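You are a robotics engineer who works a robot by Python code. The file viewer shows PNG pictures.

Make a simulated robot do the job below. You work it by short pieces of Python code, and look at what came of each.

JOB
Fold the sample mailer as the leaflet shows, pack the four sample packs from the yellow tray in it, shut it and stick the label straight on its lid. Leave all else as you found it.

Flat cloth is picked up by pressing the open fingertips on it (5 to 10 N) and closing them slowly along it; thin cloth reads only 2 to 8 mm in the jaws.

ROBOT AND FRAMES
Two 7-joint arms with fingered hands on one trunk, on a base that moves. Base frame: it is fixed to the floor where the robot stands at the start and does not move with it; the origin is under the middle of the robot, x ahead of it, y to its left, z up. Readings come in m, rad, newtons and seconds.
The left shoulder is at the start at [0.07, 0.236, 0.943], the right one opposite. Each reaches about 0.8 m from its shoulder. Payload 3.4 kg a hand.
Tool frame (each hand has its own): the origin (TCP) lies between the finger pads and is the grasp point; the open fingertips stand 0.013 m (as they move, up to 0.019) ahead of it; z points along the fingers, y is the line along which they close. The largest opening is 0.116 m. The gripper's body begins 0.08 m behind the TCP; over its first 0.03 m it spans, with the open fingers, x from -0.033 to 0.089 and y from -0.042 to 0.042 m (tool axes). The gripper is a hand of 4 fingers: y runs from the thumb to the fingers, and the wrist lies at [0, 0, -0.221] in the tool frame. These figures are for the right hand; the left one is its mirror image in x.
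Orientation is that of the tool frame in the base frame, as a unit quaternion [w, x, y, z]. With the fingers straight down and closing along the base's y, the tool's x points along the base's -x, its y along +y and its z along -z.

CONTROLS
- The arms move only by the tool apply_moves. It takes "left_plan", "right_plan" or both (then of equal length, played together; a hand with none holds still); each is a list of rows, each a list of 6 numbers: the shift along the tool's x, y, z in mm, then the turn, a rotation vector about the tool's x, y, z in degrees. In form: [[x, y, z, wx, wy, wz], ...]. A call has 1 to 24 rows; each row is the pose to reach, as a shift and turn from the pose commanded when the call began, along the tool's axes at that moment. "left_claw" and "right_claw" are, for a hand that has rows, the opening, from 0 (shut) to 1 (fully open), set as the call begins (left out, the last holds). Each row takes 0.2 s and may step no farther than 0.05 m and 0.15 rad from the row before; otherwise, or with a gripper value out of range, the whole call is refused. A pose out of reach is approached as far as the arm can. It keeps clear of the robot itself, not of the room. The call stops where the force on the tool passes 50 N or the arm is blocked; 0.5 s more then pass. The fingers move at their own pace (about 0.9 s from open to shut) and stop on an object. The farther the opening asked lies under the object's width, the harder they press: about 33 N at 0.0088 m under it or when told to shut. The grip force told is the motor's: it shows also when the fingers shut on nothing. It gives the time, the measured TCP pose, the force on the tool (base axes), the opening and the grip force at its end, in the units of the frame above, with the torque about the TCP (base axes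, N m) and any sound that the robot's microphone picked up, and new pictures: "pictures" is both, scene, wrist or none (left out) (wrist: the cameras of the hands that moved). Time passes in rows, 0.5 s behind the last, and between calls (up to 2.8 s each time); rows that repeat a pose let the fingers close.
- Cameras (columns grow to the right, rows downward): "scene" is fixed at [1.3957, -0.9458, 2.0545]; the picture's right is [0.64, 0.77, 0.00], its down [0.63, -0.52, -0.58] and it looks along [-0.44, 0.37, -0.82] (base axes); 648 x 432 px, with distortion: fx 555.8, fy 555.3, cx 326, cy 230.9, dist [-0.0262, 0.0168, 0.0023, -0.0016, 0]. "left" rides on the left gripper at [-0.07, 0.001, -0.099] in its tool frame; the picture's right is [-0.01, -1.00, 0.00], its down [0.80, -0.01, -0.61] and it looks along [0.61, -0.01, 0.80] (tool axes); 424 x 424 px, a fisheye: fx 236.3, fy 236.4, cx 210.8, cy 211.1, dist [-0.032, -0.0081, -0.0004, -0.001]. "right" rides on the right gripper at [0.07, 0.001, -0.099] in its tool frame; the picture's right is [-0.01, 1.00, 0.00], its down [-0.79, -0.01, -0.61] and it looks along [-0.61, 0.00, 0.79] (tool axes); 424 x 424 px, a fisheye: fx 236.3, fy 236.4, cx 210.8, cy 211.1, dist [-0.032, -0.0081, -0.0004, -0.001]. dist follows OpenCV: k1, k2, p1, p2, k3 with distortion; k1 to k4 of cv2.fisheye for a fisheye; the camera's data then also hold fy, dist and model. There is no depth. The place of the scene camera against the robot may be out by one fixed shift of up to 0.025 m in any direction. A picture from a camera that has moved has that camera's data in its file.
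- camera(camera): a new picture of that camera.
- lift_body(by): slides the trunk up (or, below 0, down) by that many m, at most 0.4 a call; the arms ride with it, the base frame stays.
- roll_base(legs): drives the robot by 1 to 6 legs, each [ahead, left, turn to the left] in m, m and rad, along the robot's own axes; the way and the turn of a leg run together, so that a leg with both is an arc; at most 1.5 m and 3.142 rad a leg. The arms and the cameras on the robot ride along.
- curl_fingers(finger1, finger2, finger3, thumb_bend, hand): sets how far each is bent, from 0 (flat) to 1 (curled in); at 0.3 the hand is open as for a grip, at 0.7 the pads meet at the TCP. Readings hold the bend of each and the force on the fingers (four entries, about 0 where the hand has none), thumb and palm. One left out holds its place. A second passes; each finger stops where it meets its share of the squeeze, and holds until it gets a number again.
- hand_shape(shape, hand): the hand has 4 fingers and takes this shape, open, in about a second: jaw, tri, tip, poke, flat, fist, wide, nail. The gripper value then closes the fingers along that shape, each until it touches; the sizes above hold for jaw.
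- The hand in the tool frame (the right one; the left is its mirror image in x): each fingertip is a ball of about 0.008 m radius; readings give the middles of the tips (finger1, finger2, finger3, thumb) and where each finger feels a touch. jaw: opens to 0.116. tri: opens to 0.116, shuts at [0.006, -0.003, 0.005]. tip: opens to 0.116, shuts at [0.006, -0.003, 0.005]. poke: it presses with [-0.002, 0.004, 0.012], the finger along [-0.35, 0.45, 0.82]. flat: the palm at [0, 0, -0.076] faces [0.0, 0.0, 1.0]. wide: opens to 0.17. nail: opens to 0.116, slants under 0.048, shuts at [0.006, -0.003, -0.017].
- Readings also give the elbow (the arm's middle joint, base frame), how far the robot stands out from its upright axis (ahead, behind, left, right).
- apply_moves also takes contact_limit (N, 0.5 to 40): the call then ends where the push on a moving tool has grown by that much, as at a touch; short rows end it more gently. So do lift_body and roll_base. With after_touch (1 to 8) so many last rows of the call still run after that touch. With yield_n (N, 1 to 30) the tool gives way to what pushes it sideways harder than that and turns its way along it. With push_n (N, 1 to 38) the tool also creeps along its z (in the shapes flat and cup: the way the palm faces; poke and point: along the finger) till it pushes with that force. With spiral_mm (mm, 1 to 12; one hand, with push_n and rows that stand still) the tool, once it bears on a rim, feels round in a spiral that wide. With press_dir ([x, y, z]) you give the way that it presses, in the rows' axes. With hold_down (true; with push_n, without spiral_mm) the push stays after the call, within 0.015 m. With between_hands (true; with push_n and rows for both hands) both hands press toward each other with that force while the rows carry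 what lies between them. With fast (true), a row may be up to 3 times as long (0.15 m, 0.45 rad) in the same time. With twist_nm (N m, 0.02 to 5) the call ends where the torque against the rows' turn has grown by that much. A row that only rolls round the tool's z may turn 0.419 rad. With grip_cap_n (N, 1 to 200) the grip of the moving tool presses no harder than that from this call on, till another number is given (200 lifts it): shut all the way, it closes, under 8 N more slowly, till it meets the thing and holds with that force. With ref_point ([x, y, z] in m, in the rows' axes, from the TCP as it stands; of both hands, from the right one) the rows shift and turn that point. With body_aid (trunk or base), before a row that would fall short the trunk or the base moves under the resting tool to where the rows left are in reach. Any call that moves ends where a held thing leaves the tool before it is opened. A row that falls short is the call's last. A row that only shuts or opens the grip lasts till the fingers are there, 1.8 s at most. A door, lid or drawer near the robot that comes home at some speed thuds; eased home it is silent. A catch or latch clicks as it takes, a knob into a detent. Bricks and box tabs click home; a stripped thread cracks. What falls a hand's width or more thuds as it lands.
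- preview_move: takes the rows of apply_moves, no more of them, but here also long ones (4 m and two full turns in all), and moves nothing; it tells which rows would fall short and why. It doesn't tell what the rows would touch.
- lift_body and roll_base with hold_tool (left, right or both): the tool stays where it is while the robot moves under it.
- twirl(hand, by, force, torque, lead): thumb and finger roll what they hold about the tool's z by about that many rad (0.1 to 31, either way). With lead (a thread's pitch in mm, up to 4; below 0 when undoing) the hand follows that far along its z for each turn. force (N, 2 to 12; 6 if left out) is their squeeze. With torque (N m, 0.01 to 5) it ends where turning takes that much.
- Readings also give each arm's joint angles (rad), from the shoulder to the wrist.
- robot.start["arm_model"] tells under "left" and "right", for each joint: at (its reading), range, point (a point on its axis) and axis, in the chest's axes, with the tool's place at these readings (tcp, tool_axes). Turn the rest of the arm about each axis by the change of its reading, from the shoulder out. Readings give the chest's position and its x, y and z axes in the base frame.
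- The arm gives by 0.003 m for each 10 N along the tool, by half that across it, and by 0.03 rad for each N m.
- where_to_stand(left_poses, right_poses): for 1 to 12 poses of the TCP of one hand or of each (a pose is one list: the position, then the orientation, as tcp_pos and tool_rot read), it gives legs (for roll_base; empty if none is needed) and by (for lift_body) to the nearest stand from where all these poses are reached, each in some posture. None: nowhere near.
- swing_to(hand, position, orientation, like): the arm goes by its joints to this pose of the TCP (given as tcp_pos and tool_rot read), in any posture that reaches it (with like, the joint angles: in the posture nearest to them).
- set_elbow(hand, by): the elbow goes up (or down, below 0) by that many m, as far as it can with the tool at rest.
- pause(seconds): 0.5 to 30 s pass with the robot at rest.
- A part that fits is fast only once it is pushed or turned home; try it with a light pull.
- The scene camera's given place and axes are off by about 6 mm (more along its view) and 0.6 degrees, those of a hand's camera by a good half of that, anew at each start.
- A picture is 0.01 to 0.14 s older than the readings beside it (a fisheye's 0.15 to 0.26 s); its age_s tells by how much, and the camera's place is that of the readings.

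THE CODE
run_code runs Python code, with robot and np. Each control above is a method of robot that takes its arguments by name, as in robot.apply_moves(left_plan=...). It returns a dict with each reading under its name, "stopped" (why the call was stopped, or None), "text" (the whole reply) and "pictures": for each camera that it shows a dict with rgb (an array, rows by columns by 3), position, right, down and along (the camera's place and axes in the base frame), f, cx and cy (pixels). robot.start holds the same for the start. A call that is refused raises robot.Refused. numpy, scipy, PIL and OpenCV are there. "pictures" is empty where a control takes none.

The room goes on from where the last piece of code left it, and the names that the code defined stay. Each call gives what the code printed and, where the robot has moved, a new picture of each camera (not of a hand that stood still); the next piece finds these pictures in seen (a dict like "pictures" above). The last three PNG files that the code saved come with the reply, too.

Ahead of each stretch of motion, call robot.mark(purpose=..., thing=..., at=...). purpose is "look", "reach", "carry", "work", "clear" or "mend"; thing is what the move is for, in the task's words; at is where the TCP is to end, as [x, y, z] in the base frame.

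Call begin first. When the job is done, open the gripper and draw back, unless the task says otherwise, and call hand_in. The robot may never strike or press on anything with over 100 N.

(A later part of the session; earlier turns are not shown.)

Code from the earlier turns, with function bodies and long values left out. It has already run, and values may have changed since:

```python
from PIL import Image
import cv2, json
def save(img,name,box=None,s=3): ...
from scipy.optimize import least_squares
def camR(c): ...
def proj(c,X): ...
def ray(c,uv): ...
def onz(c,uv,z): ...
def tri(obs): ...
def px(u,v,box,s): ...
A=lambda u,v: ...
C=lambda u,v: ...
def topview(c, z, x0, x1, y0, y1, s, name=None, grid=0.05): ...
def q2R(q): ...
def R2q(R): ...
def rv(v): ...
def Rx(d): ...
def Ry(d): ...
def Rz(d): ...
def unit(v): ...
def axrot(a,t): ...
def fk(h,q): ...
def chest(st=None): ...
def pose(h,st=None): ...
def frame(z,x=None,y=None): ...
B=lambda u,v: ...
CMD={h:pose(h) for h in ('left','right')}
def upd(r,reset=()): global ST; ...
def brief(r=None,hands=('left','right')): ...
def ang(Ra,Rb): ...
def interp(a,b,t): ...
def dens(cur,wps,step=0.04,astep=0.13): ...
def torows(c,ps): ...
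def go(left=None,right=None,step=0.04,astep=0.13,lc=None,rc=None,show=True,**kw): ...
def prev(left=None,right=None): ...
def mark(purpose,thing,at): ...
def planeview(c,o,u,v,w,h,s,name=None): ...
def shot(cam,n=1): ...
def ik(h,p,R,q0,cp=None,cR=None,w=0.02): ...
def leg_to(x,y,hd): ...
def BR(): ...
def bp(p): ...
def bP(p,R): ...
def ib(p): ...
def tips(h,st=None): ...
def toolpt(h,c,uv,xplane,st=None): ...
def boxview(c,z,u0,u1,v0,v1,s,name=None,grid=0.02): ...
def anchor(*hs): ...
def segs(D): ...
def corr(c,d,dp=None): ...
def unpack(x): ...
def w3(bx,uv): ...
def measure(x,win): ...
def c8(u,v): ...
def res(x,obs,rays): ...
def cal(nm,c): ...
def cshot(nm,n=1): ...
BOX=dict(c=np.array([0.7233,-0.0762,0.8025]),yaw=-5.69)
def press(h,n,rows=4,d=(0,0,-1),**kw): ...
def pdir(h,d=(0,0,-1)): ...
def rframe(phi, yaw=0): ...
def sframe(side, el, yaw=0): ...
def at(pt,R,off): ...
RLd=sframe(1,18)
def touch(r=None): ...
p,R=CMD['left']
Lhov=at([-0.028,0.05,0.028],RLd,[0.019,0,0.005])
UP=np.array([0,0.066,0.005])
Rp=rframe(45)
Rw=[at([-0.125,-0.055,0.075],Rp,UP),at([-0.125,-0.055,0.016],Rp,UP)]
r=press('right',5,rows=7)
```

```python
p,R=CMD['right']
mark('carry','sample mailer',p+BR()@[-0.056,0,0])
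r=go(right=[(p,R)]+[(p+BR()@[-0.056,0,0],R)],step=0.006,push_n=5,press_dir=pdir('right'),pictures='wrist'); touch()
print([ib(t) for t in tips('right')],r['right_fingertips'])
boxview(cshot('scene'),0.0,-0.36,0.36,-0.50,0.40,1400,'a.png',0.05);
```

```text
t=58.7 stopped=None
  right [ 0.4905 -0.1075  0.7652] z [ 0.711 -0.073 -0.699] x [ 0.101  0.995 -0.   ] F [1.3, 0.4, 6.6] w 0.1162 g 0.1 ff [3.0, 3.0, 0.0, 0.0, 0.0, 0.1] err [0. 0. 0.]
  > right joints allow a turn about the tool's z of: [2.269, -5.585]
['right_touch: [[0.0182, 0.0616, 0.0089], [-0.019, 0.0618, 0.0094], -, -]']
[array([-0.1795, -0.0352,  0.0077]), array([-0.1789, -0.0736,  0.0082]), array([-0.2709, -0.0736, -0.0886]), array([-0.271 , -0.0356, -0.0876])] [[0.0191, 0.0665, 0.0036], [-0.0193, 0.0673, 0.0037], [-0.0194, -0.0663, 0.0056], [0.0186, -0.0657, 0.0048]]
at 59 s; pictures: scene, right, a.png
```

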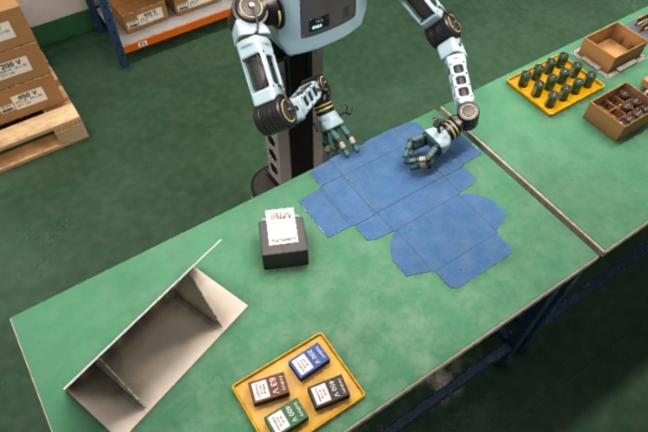

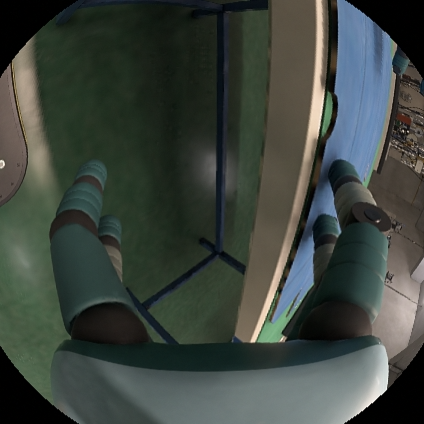

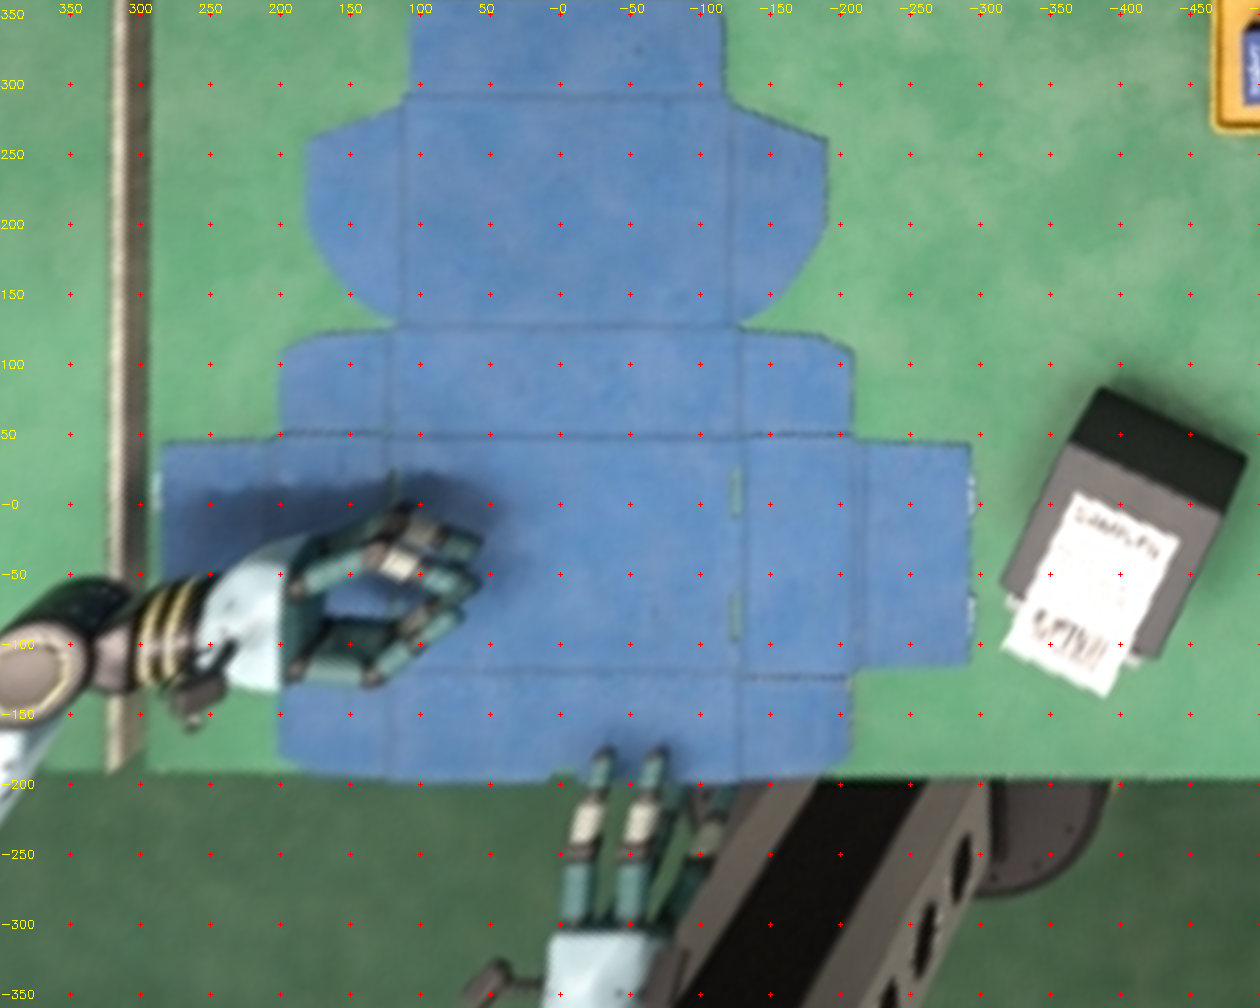

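```python
mark('carry','sample mailer',at([-0.175,-0.055,0.008],Rp,UP)[0])
r=go(right=[at([-0.177,-0.055,0.018],Rp,UP),at([-0.138,-0.055,0.018],Rp,UP),at([-0.135,-0.055,0.011],Rp,UP)],step=0.02,show=False)
r=go(right=[at([-0.135,-0.055,-0.002],Rp,UP)],step=0.002,contact_limit=8,show=False); print(r['right_contact_force'])
p,R=CMD['right']
r=go(right=[(p,R)]*2+[(p+BR()@[-0.037,0,0],R)],step=0.004,push_n=10,press_dir=pdir('right'),pictures='wrist'); touch()
print([ib(t) for t in tips('right')],r['right_fingertips'])
boxview(cshot('scene'),0.0,-0.36,0.36,-0.50,0.40,1400,'a.png',0.05);
```

```text
[1.5, 0.4, 7.5]
t=64.6 stopped=None
  right [ 0.4969 -0.1081  0.7641] z [ 0.712 -0.073 -0.699] x [0.103 0.995 0.   ] F [4.9, -0.6, 11.4] w 0.116 g 0.1 ff [5.1, 6.2, 0.0, 0.1, 0.0, 0.0] err [0. 0. 0.]
  > right joints allow a turn about the tool's z of: [2.269, -5.585]
['right_touch: [[0.019, 0.0626, 0.0091], [-0.0186, 0.0624, 0.009], -, -]']
[array([-0.173 , -0.0356,  0.0055]), array([-0.1728, -0.0736,  0.0055]), array([-0.2645, -0.0734, -0.0898]), array([-0.2645, -0.0354, -0.0888])] [[0.0188, 0.0657, 0.0044], [-0.0192, 0.0659, 0.0047], [-0.0194, -0.0663, 0.0056], [0.0186, -0.0657, 0.0048]]
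at 65 s; pictures: scene, right, a.png
```

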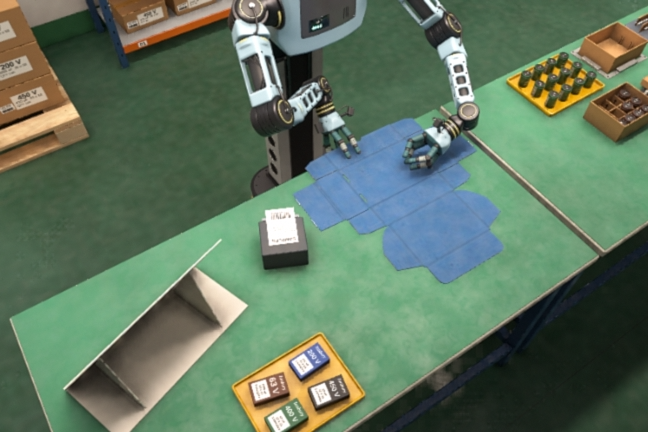

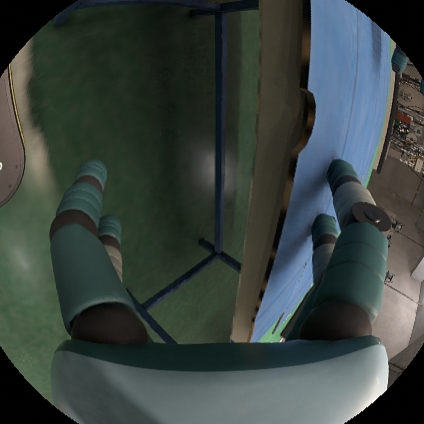

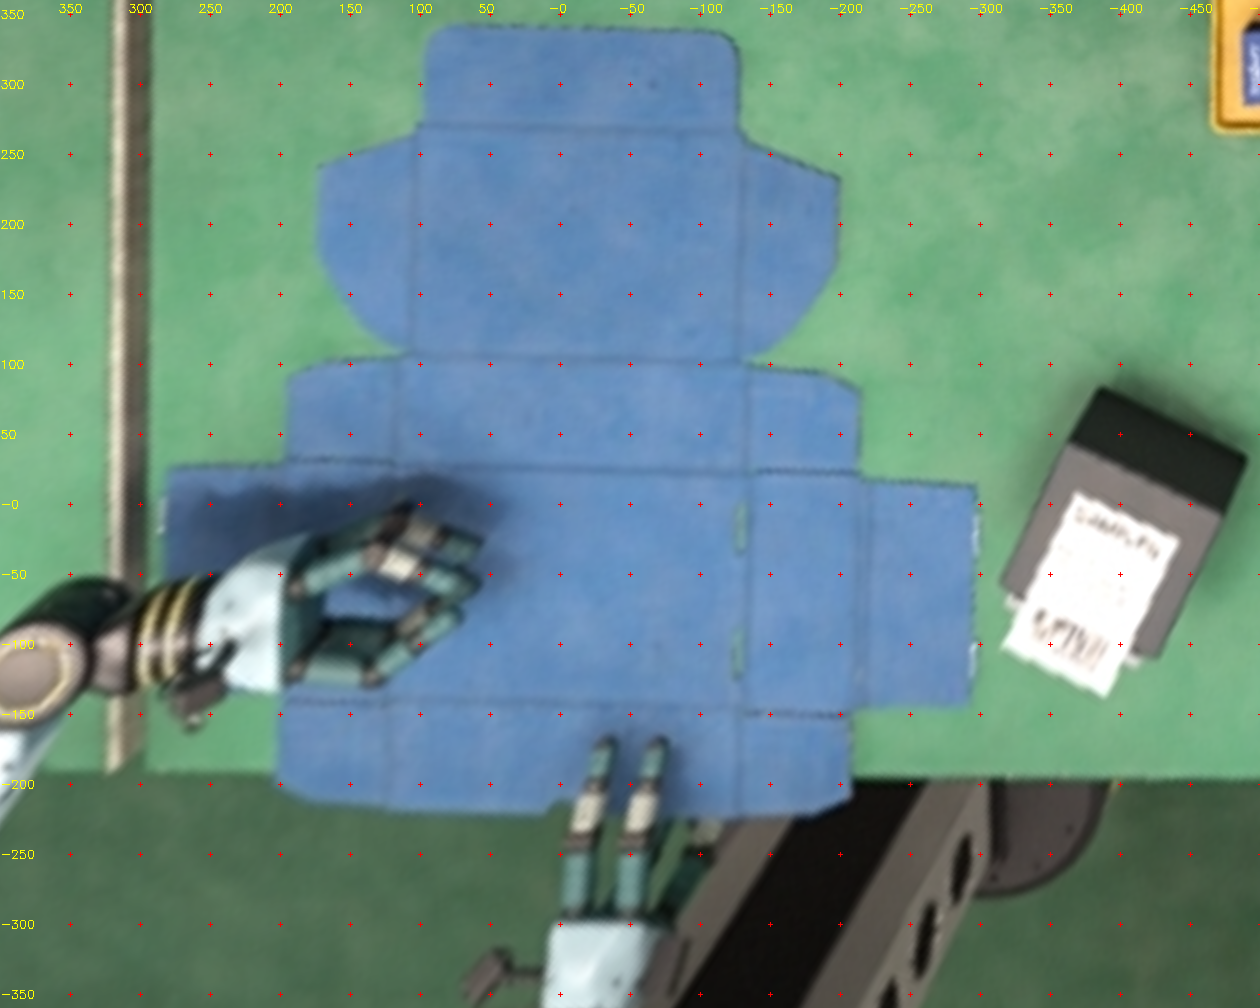

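```python
TAB=dict(c=BOX['c'].copy(),yaw=BOX['yaw']); TAB['c'][2]=0.8015
def it(p): return Rz(TAB['yaw']).T@(np.array(p)-TAB['c'])
def tp(p): return TAB['c']+Rz(TAB['yaw'])@np.array(p,float)
BOX=dict(c=tp([-0.058,-0.006,0]),yaw=-7.0)
A_=0.0834; B_=0.1286; H_=0.079
NL=np.array([0,-0.0222,-0.0175])
def fwall(th,rho,phi,v=-0.06,off=0.0085):
    t=np.radians(th)
    return at([-A_-rho*np.cos(t)-off*np.sin(t),v,0.001+rho*np.sin(t)-off*np.cos(t)],rframe(phi),NL)
p,R=CMD['right']
mark('reach','sample mailer',fwall(0,0.066,32,off=0.014)[0])
r=go(left=[at([0.03,0.055,0.013],RLd,[0.019,0,0.005])],right=[(p+BR()@[-0.02,-0.005,0.03],BR()@rframe(40))],step=0.015,show=False)
r=go(right=[fwall(0,0.098,32,off=0.016)]*2+[fwall(0,0.066,32,off=0.016)],rc=0.25,step=0.011,astep=0.05,show=False)
mark('work','sample mailer',at([0.03,0.055,0.008],RLd,[0.019,0,0.005])[0])
r=press('left',8,rows=6,hold_down=True,pictures='wrist'); brief(r,['right']); touch()
print([ib(t) for t in tips('right')],[ib(t) for t in tips('left')])
```

```text
t=69.0 stopped=None
  left [ 0.6999 -0.0292  0.8295] z [-0.125 -0.941 -0.313] x [ 0.035  0.311 -0.95 ] F [-0.3, 0.0, 8.1] w 0.0103 g 0.0 ff [0.0, 6.6, 1.3, 0.0, 0.0, 0.0] err [0. 0. 0.]
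  > left joints allow a turn about the tool's z of: [2.793, -3.316]
t=69.0 stopped=None
  right [ 0.5349 -0.1222  0.7927] z [ 0.83  -0.099 -0.549] x [ 0.119  0.993 -0.   ] F [0.4, 0.0, 0.6] w 0.0292 g 0.1 ff [0.0, 0.0, 0.0, 0.1, 0.1, 0.0] err [-0.9 -1.2 -3.4]
  > left joints allow a turn about the tool's z of: [2.793, -3.316]
['left_touch: [-, [0.024, 0.0141, 0.0129], [0.0247, -0.0137, 0.0108], -]']
[array([-0.1256, -0.0419,  0.0189]), array([-0.1252, -0.0807,  0.0193]), array([-0.1501, -0.0808, -0.0167]), array([-0.1514, -0.0424, -0.0183])] [array([0.0414, 0.0405, 0.045 ]), array([0.0423, 0.0535, 0.0081]), array([0.0164, 0.0531, 0.0086]), array([0.0164, 0.0402, 0.0459])]
at 69 s; pictures: scene, right, left
```

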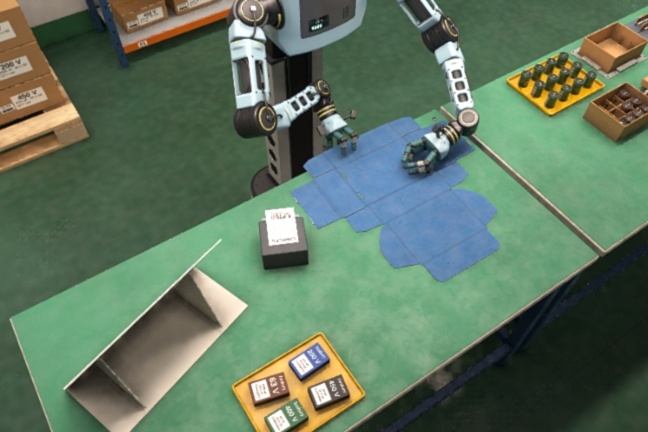

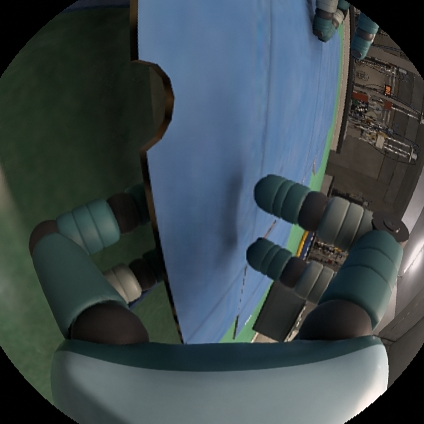

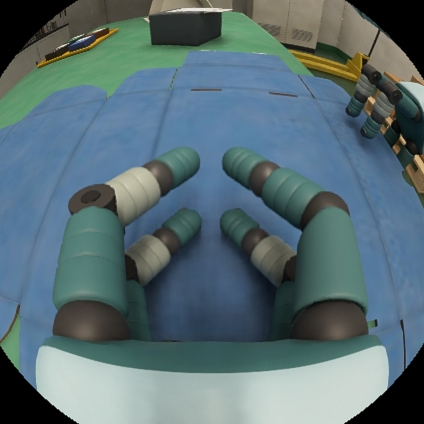

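```python
def phif(th): return 32+th*(95-32)/115
def rhof(th): return np.interp(th,[0,10,30,200],[0.066,0.066,0.060,0.060])
mark('work','sample mailer',fwall(115,0.06,95)[0])
r=go(right=[fwall(t,rhof(t),phif(t)) for t in np.arange(0,61,7.5)],pictures='wrist'); brief(r,['left']); touch()
print([ib(t) for t in tips('right')])
```

```text
t=71.4 stopped=None
  right [ 0.5636 -0.1246  0.8397] z [ 0.407 -0.046 -0.912] x [0.118 0.993 0.002] F [-5.0, -0.5, -3.0] w 0.0219 g 1.4 ff [0.0, 0.0, 1.6, 0.0, 3.8, 0.1] err [-1.5  0.  -4.1]
  > right joints allow a turn about the tool's z of: [2.618, -5.411]
t=71.4 stopped=None
  left [ 0.7025 -0.0292  0.8397] z [-0.121 -0.943 -0.31 ] x [ 0.034  0.308 -0.951] F [6.3, -0.8, 10.2] w 0.0096 g 0.0 ff [0.0, 0.0, 10.4, 0.0, 0.0, 0.1] err [ 2.6  0.  10.2]
  > right joints allow a turn about the tool's z of: [2.618, -5.411]
['left_touch: [-, -, [0.0228, -0.0075, 0.0113], -]', 'right_touch: [-, -, [-0.0185, -0.0158, -0.0218], [0.0187, -0.0158, -0.0205]]']
[array([-0.0897, -0.0411,  0.0615]), array([-0.0891, -0.079 ,  0.0609]), array([-0.1222, -0.0793,  0.0453]), array([-0.1204, -0.0408,  0.0448])]
at 71 s; pictures: scene, right, left
```

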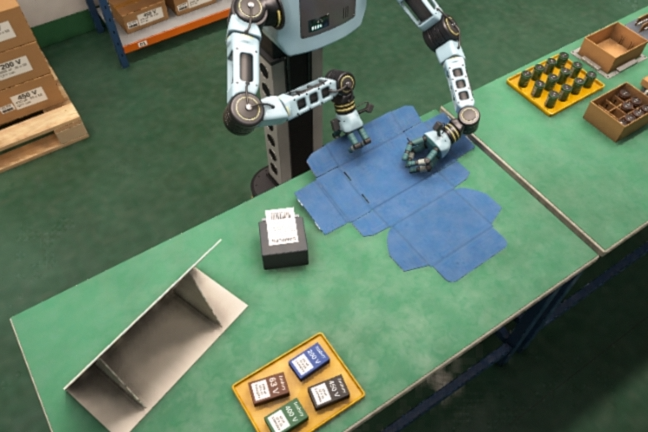

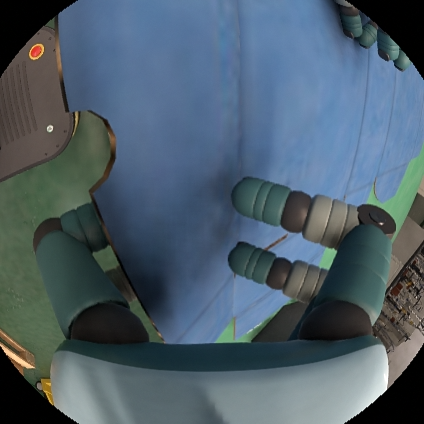

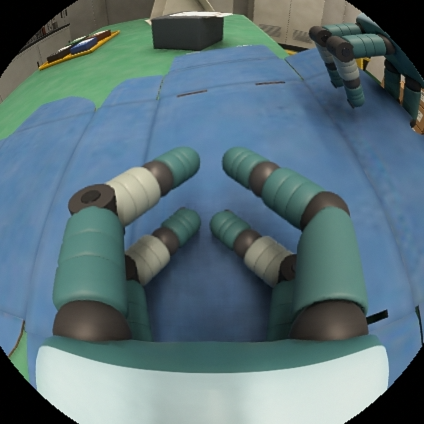

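```python
G=dict(a=.0834,b=.1286,hf=.079,hb=.0792,bw=.1249,e=.0801,sw=.0785,st=.0075,si=.0748,ai=.080,ld=.1638,lw=.117,df=.069,th=.0725,tw=.1127)
def T4(R=np.eye(3),t=(0,0,0)):
    M=np.eye(4); M[:3,:3]=R; M[:3,3]=t; return M
def ap(M,P): P=np.array(P,float); return P@M[:3,:3].T+M[:3,3]
def panels(s):
    g=lambda k:s.get(k,0.); a,b=G['a'],G['b']
    Mb=T4(BR(),BOX['c'])@T4(Rz(g('yaw'))@Ry(g('pitch'))@Rx(g('roll')),(g('u'),g('v'),g('z')+0.001))
    out={'base':(Mb,[(-a,-b),(a,-b),(a,b),(-a,b)])}
    def child(M,o,az,th): return M@T4(Rz(az)@Ry(-th),(o[0],o[1],0))   # child x: outward, z: inner face
    bw=G['bw']
    Mf=child(Mb,(-a,0),180,g('f')); hf=G['hf']
    out['f']=(Mf,[(0,-bw),(hf,-bw),(hf,-.011),(hf-.008,-.008),(hf-.011,0),(hf-.008,.008),(hf,.011),(hf,bw),(0,bw)])
    Mk=child(Mb,(a,0),0,g('b')); hb=G['hb']; out['b']=(Mk,[(0,-bw),(hb,-bw),(hb,bw),(0,bw)])
    e=G['e']
    for nm,M,sg in(('fR',Mf,1),('fL',Mf,-1),('bL',Mk,1),('bR',Mk,-1)):
        out[nm]=(child(M,(0,sg*bw),90*sg,g(nm)),[(0,-sg*.003),(e,-sg*.003),(e,-sg*.062),(e-.024,-sg*.074),(0,-sg*.0775)])
    Ml=child(Mk,(hb,0),0,g('l')); ld,lw=G['ld'],G['lw']; out['l']=(Ml,[(0,-lw),(ld,-lw),(ld,lw),(0,lw)])
    th,tw=G['th'],G['tw']; out['t']=(child(Ml,(ld,0),0,g('t')),[(0,-tw),(th-.017,-tw),(th-.005,-tw+.005),(th,-tw+.017),(th,tw-.017),(th-.005,tw-.005),(th-.017,tw),(0,tw)])
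    df=G['df']
    for nm,sg in(('dL',1),('dR',-1)):
        out[nm]=(child(Ml,(0,sg*lw),90*sg,g(nm)),[(0,-sg*.002),(.018,-sg*.006),(.036,-sg*.019),(.054,-sg*.042),(df-.002,-sg*.068),(df,-sg*.08),(df,-sg*.135),(0,-sg*.158)])
    for nm,sg in(('L',1),('R',-1)):
        Ms=child(Mb,(0,sg*b),90*sg,g('s'+nm)); sw,st,si,ai=G['sw'],G['st'],G['si'],G['ai']
        out['s'+nm]=(Ms,[(0,-a),(sw,-a),(sw,a),(0,a)])
        M1=child(Ms,(sw,0),0,g('p'+nm)); out['p'+nm]=(M1,[(0,-ai),(st,-ai),(st,ai),(0,ai)])
        M2=child(M1,(st,0),0,g('i'+nm)); out['i'+nm]=(M2,[(0,-ai),(si,-ai),(si,-.06),(si+.004,-.058),(si+.004,-.032),(si,-.03),(si,.03),(si+.004,.032),(si+.004,.058),(si,.06),(si,ai),(0,ai)])
    for k,(su,sv) in enumerate([(1,1),(1,-1),(-1,1),(-1,-1)]):
        out['slot%d'%k]=(Mb,[(su*.028,sv*.119),(su*.063,sv*.119),(su*.063,sv*.1245),(su*.028,sv*.1245)])
    return out
def ppt(s,nm,xy,z=0): return ap(panels(s)[nm][0],[xy[0],xy[1],z])
def overlay(c,s,name,box=None,sc=3,only=None,raw=False):
    im=Image.fromarray(c['rgb']); box=box or (0,0,im.width,im.height); im=im.crop(box)
    im=np.array(im.resize((int(im.width*sc),int(im.height*sc)),Image.LANCZOS))
    if not raw:
      for k,(M,pl) in panels(s).items():
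        if only and k not in only: continue
        P=ap(M,np.c_[np.array(pl),np.zeros(len(pl))])
        for i in range(len(P)):
            q=P[i]+np.linspace(0,1,12)[:,None]*(P[(i+1)%len(P)]-P[i]); uv=(proj(c,q)-box[:2]+.5)*sc-.5
            for j in range(11):
                if np.abs(uv[j:j+2]).max()<4000 and np.linalg.norm(uv[j]-uv[j+1])<400: cv2.line(im,tuple(uv[j].round().astype(int)),tuple(uv[j+1].round().astype(int)),(255,60,30),1,cv2.LINE_AA)
    if name: Image.fromarray(im).save(name)
    return im
def shots(): return {k:cshot(k) for k in('scene','left','right')}
SB=(270,70,550,310)
V=shots()
s=dict(u=0.008,z=0.012,pitch=8,f=40,b=8)
overlay(V['scene'],s,'a.png',SB,5); overlay(V['left'],s,'b.png'); overlay(V['right'],s,'c.png');
```

```text
at 71 s; pictures: a.png, b.png, c.png
```

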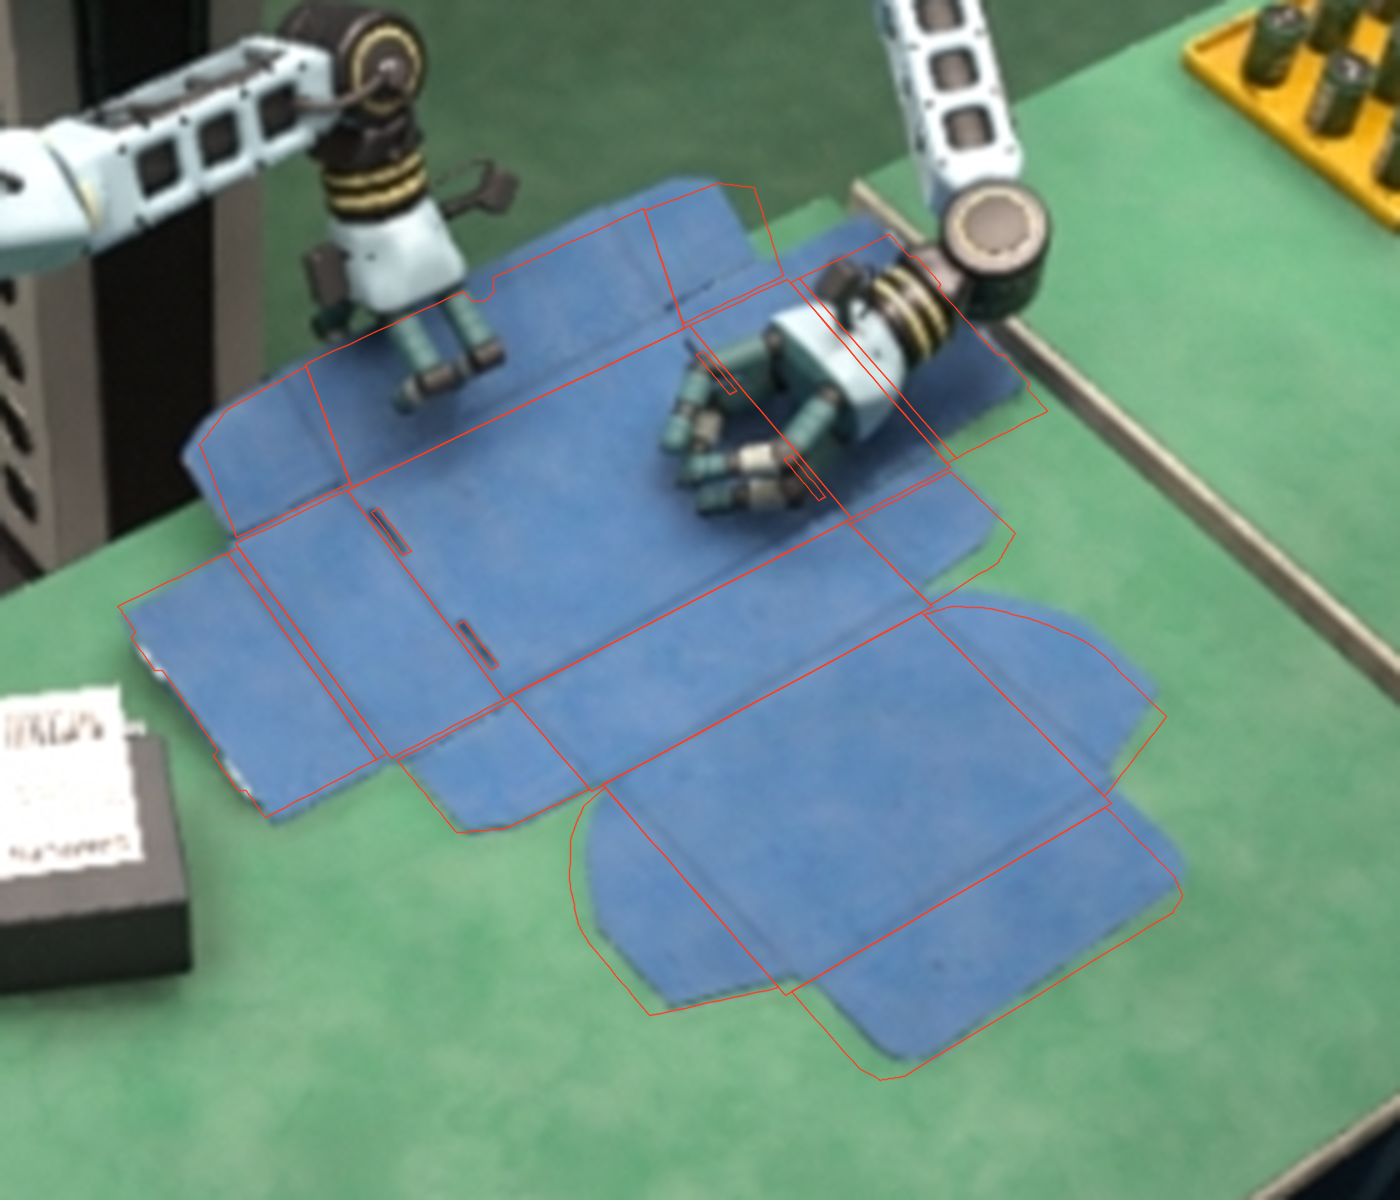

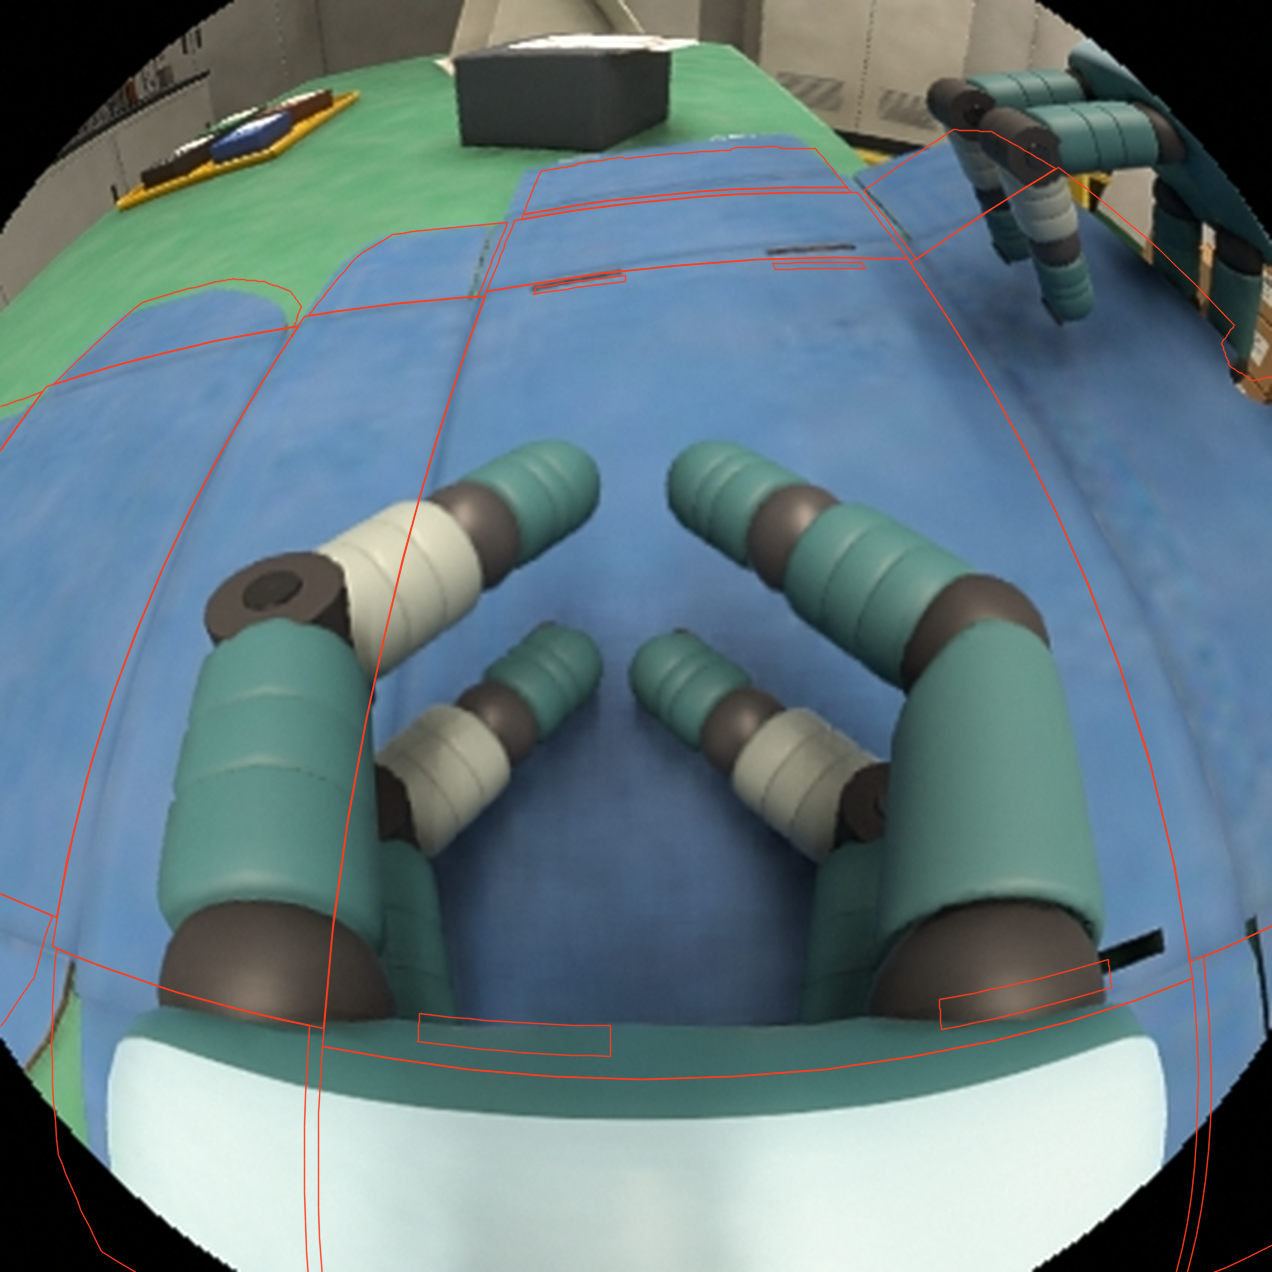

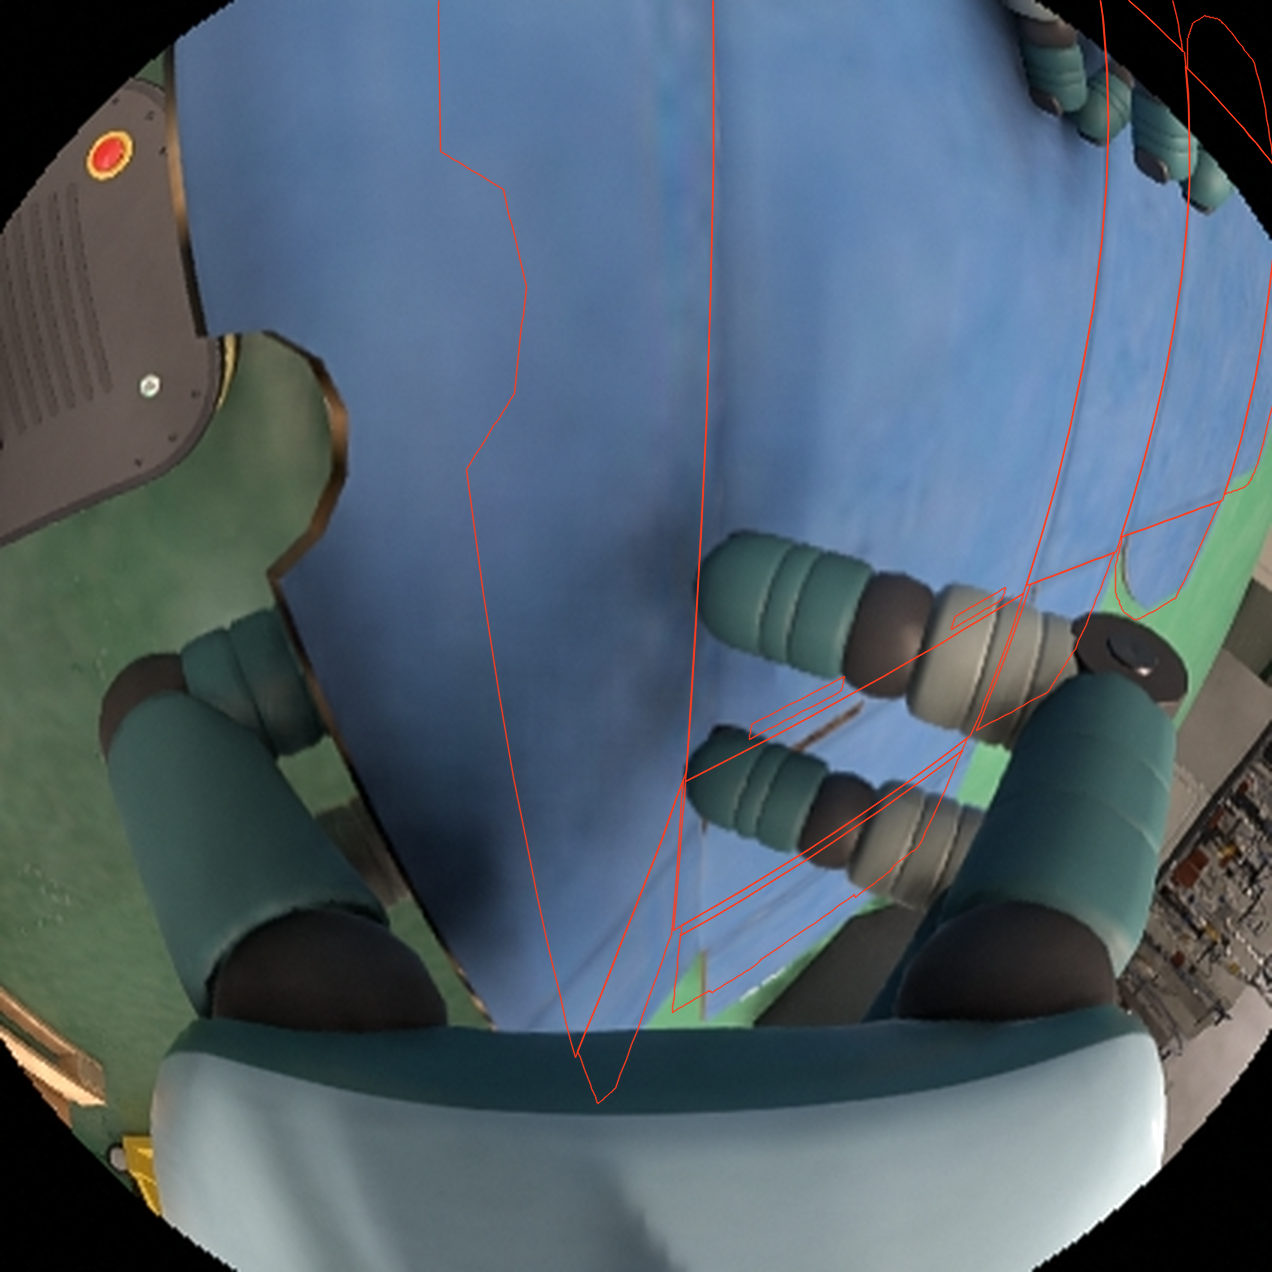

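```python
def fit(s,free,obs,prior=None,show=True):
    sc=np.array([0.001 if k in('u','v','z') else 1. for k in free]); s0=dict(s)
    def mk(x):
        t=dict(s0); t.update({k:float(v) for k,v in zip(free,x*sc)}); return t
    def rs(x):
        t=mk(x); Pn=panels(t); out=[]
        for o in obs:
            c,nm,xy,uv=o[:4]
            if np.ndim(xy)==2:   # point on a line
                q=ap(Pn[nm][0],np.c_[np.array(xy,float),[0,0]]); n_=unit(np.cross(q[0]-c['position'],q[1]-c['position'])); out.append(n_@ray(c,uv)*c['f'])
            else: out+=list(proj(c,ap(Pn[nm][0],[xy[0],xy[1],0]))-uv)
        if prior: out+=list(prior(t))
        return np.r_[out,(x-x0)*0.01]
    x0=np.array([s.get(k,0.) for k in free])/sc
    so=least_squares(rs,x0,loss='soft_l1'); t=mk(so.x)
    if show: print({k:round(t[k],4) for k in free}); print('res',so.fun[:-len(free)].round(1))
    return t
SP=lambda u,v,box=None,sc=5:px(u,v,box or SB,sc)
S_,L_,R_=V['scene'],V['left'],V['right']
obs=[(S_,'iR',(.0748,.08),SP(275,823)),(S_,'iR',(.0748,-.08),SP(122,612)),(S_,'iL',(.0748,-.08),SP(1027,390)),(S_,'base',(-.0455,-.1218),SP(390,530)),(S_,'base',(.0455,-.1218),SP(480,645)),
(S_,'fR',(.0801,-.062),SP(183,457)),(S_,'dR',(.069,.135),SP(668,1008)),(S_,'dL',(.069,-.135),SP(1160,690)),(S_,'bL',(.0801,-.062),SP(1000,513)),
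(L_,'base',(-.0455,-.1218),C(811,248)),(L_,'base',(.0455,-.1218),C(576,280)),(L_,'base',(-.063,.1218),C(1163,941)),
(R_,'f',(.079,-.011),C(205,335)),(R_,'f',(.079,.011),C(272,577)),(R_,'base',(-.028,-.1218),C(860,705))]
s=fit(s,['u','v','z','yaw','pitch','roll','f','b','l'],obs)
Mf=panels(s)['f'][0]; print([ap(np.linalg.inv(Mf),t) for t in tips('right')]); print([ap(np.linalg.inv(panels(s)['base'][0]),t) for t in tips('left')])
overlay(V['scene'],s,'a.png',SB,5);
```

```text
{'u': 0.0044, 'v': -0.0023, 'z': 0.0161, 'yaw': 2.8126, 'pitch': 10.4643, 'roll': 0.0243, 'f': 21.2298, 'b': 10.1573, 'l': 0.6615}
res [ 0.4  0.9 -0.8  0.5  0.4  0.1 -0.5  0.1 -0.2  0.   0.  -0.8  1.1  0.4  1.1  0.1  0.9  0.3  0.2 -0.6 -0.8 -0.3 -1.1 -4.5 -1.3 -0.7  0.4  0.4 -0.8 -1.4]
[array([0.0272, 0.0341, 0.0176]), array([0.028 , 0.072 , 0.0165]), array([ 0.048 ,  0.0707, -0.0142]), array([ 0.0445,  0.0323, -0.0127])]
[array([0.034 , 0.0413, 0.0451]), array([0.0419, 0.0532, 0.0089]), array([0.0214, 0.0557, 0.0057]), array([0.0093, 0.0421, 0.0414])]
at 71 s; pictures: a.png
```

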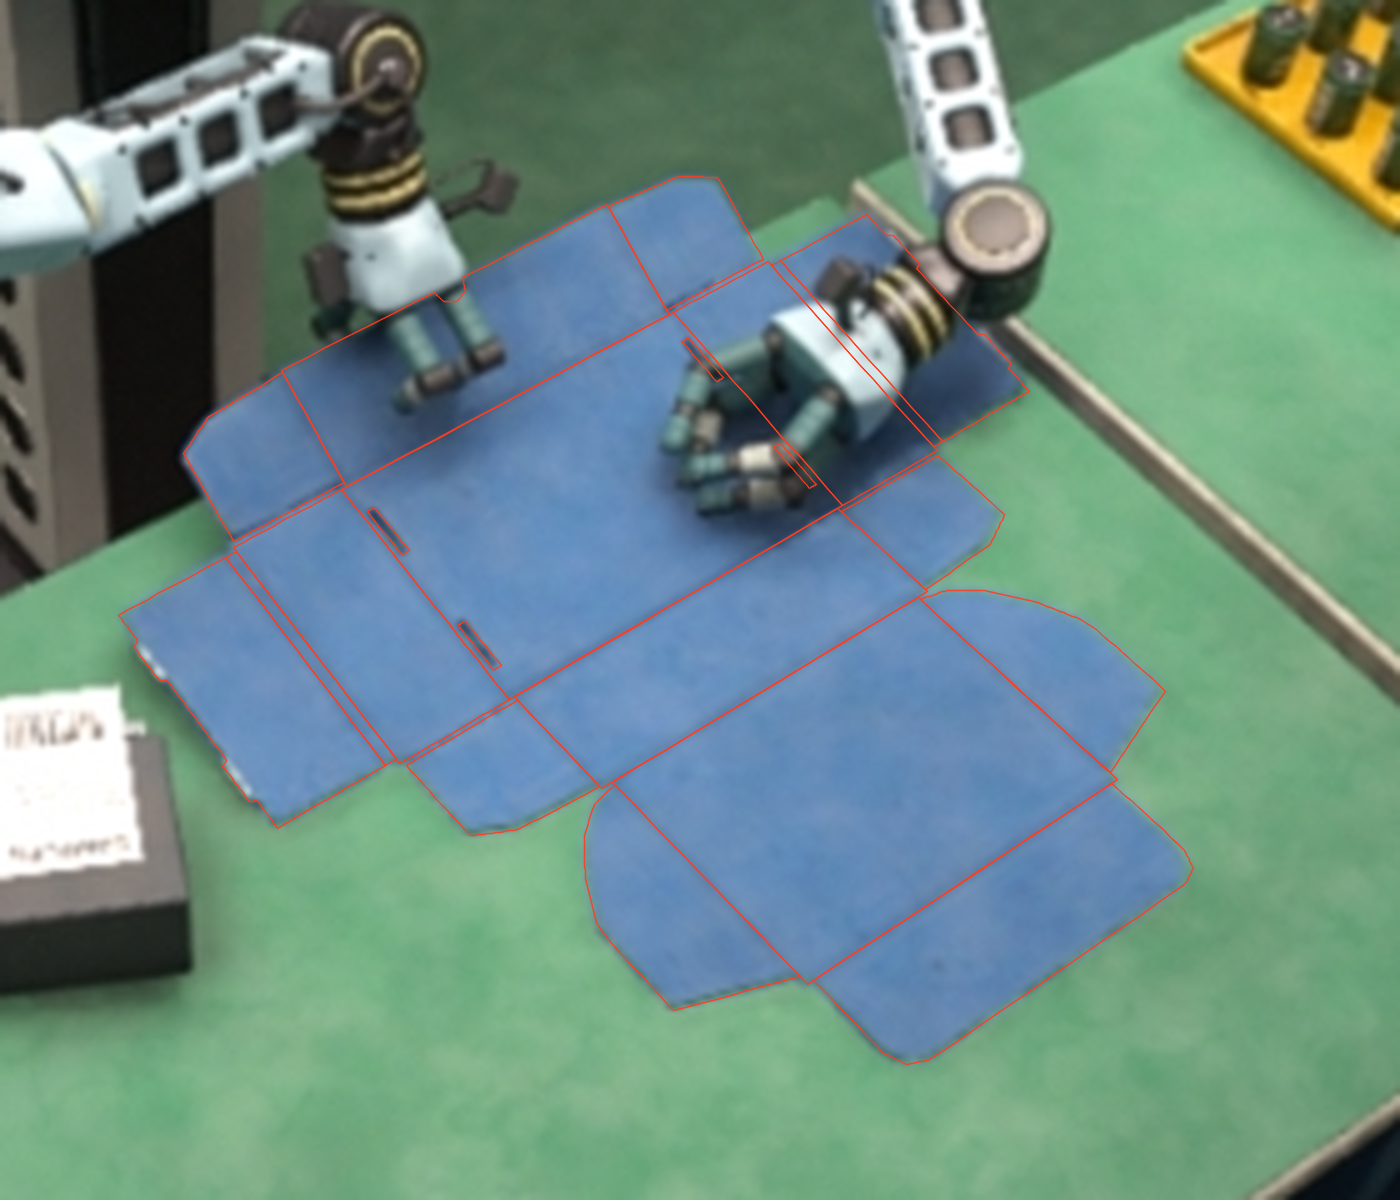

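```python
def rebase(s):
    global BOX
    c=bp([s.get('u',0),s.get('v',0),0]); BOX=dict(c=c,yaw=BOX['yaw']+s.get('yaw',0))
    return {k:v for k,v in s.items() if k not in('u','v','yaw')}
s=rebase(s)
anchor('left'); p,R=CMD['left']
mark('mend','sample mailer',p+[0,0,-0.012])
r=go(left=[(p+[0,0,-0.010],R)],step=0.002,show=False); brief(r)
r=press('left',22,rows=4,hold_down=True); brief(r,['right']); touch()
print([ib(t) for t in tips('right')],[ib(t) for t in tips('left')])
V=shots(); s.update(z=0,pitch=0,roll=0,b=0,l=0,f=52)
overlay(V['scene'],s,'a.png',SB,5); overlay(V['right'],s,'c.png');
```

```text
t=73.0 stopped=None
  left [ 0.7035 -0.029   0.8366] z [-0.114 -0.946 -0.303] x [ 0.029  0.302 -0.953] F [8.1, 0.2, 25.7] w 0.01 g 0.0 ff [0.1, 0.1, 25.9, 0.1, 0.1, 0.0] err [1.  0.2 6.9]
  right [ 0.5648 -0.1254  0.8384] z [ 0.411 -0.051 -0.91 ] x [ 0.122  0.993 -0.001] F [-2.1, 0.2, -7.8] w 0.0241 g 0.8 ff [0.1, 0.1, 2.1, 0.1, 6.1, 0.0] err [-0.3 -0.8 -5.4]
  > left joints allow a turn about the tool's z of: [2.793, -3.316]
t=74.2 stopped=None
  left [ 0.7046 -0.0271  0.836 ] z [-0.114 -0.946 -0.303] x [ 0.029  0.302 -0.953] F [9.4, 0.6, 22.6] w 0.0098 g 0.1 ff [0.0, 0.0, 22.9, 0.1, 0.1, 0.0] err [0. 0. 0.]
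  > left joints allow a turn about the tool's z of: [2.793, -3.316]
t=74.2 stopped=None
  right [ 0.5642 -0.125   0.8385] z [ 0.41  -0.05  -0.911] x [ 0.12   0.993 -0.   ] F [-2.9, 0.0, -7.0] w 0.0241 g 1.1 ff [0.0, 0.0, 1.9, 0.1, 5.8, 0.0] err [-0.9 -0.4 -5.3]
  > left joints allow a turn about the tool's z of: [2.793, -3.316]
['left_touch: [-, -, [0.0235, -0.0132, 0.0143], -]', 'right_touch: [-, -, [-0.0178, -0.0171, -0.0193], [0.0194, -0.0184, -0.0182]]']
[array([-0.0931, -0.0349,  0.0592]), array([-0.0955, -0.0729,  0.06  ]), array([-0.1298, -0.0706,  0.0423]), array([-0.1279, -0.0332,  0.0427])] [array([0.0437, 0.0437, 0.0516]), array([0.0447, 0.0555, 0.0145]), array([0.0188, 0.0563, 0.0146]), array([0.0187, 0.0443, 0.0525])]
at 74 s; pictures: scene, left, a.png, c.png
```

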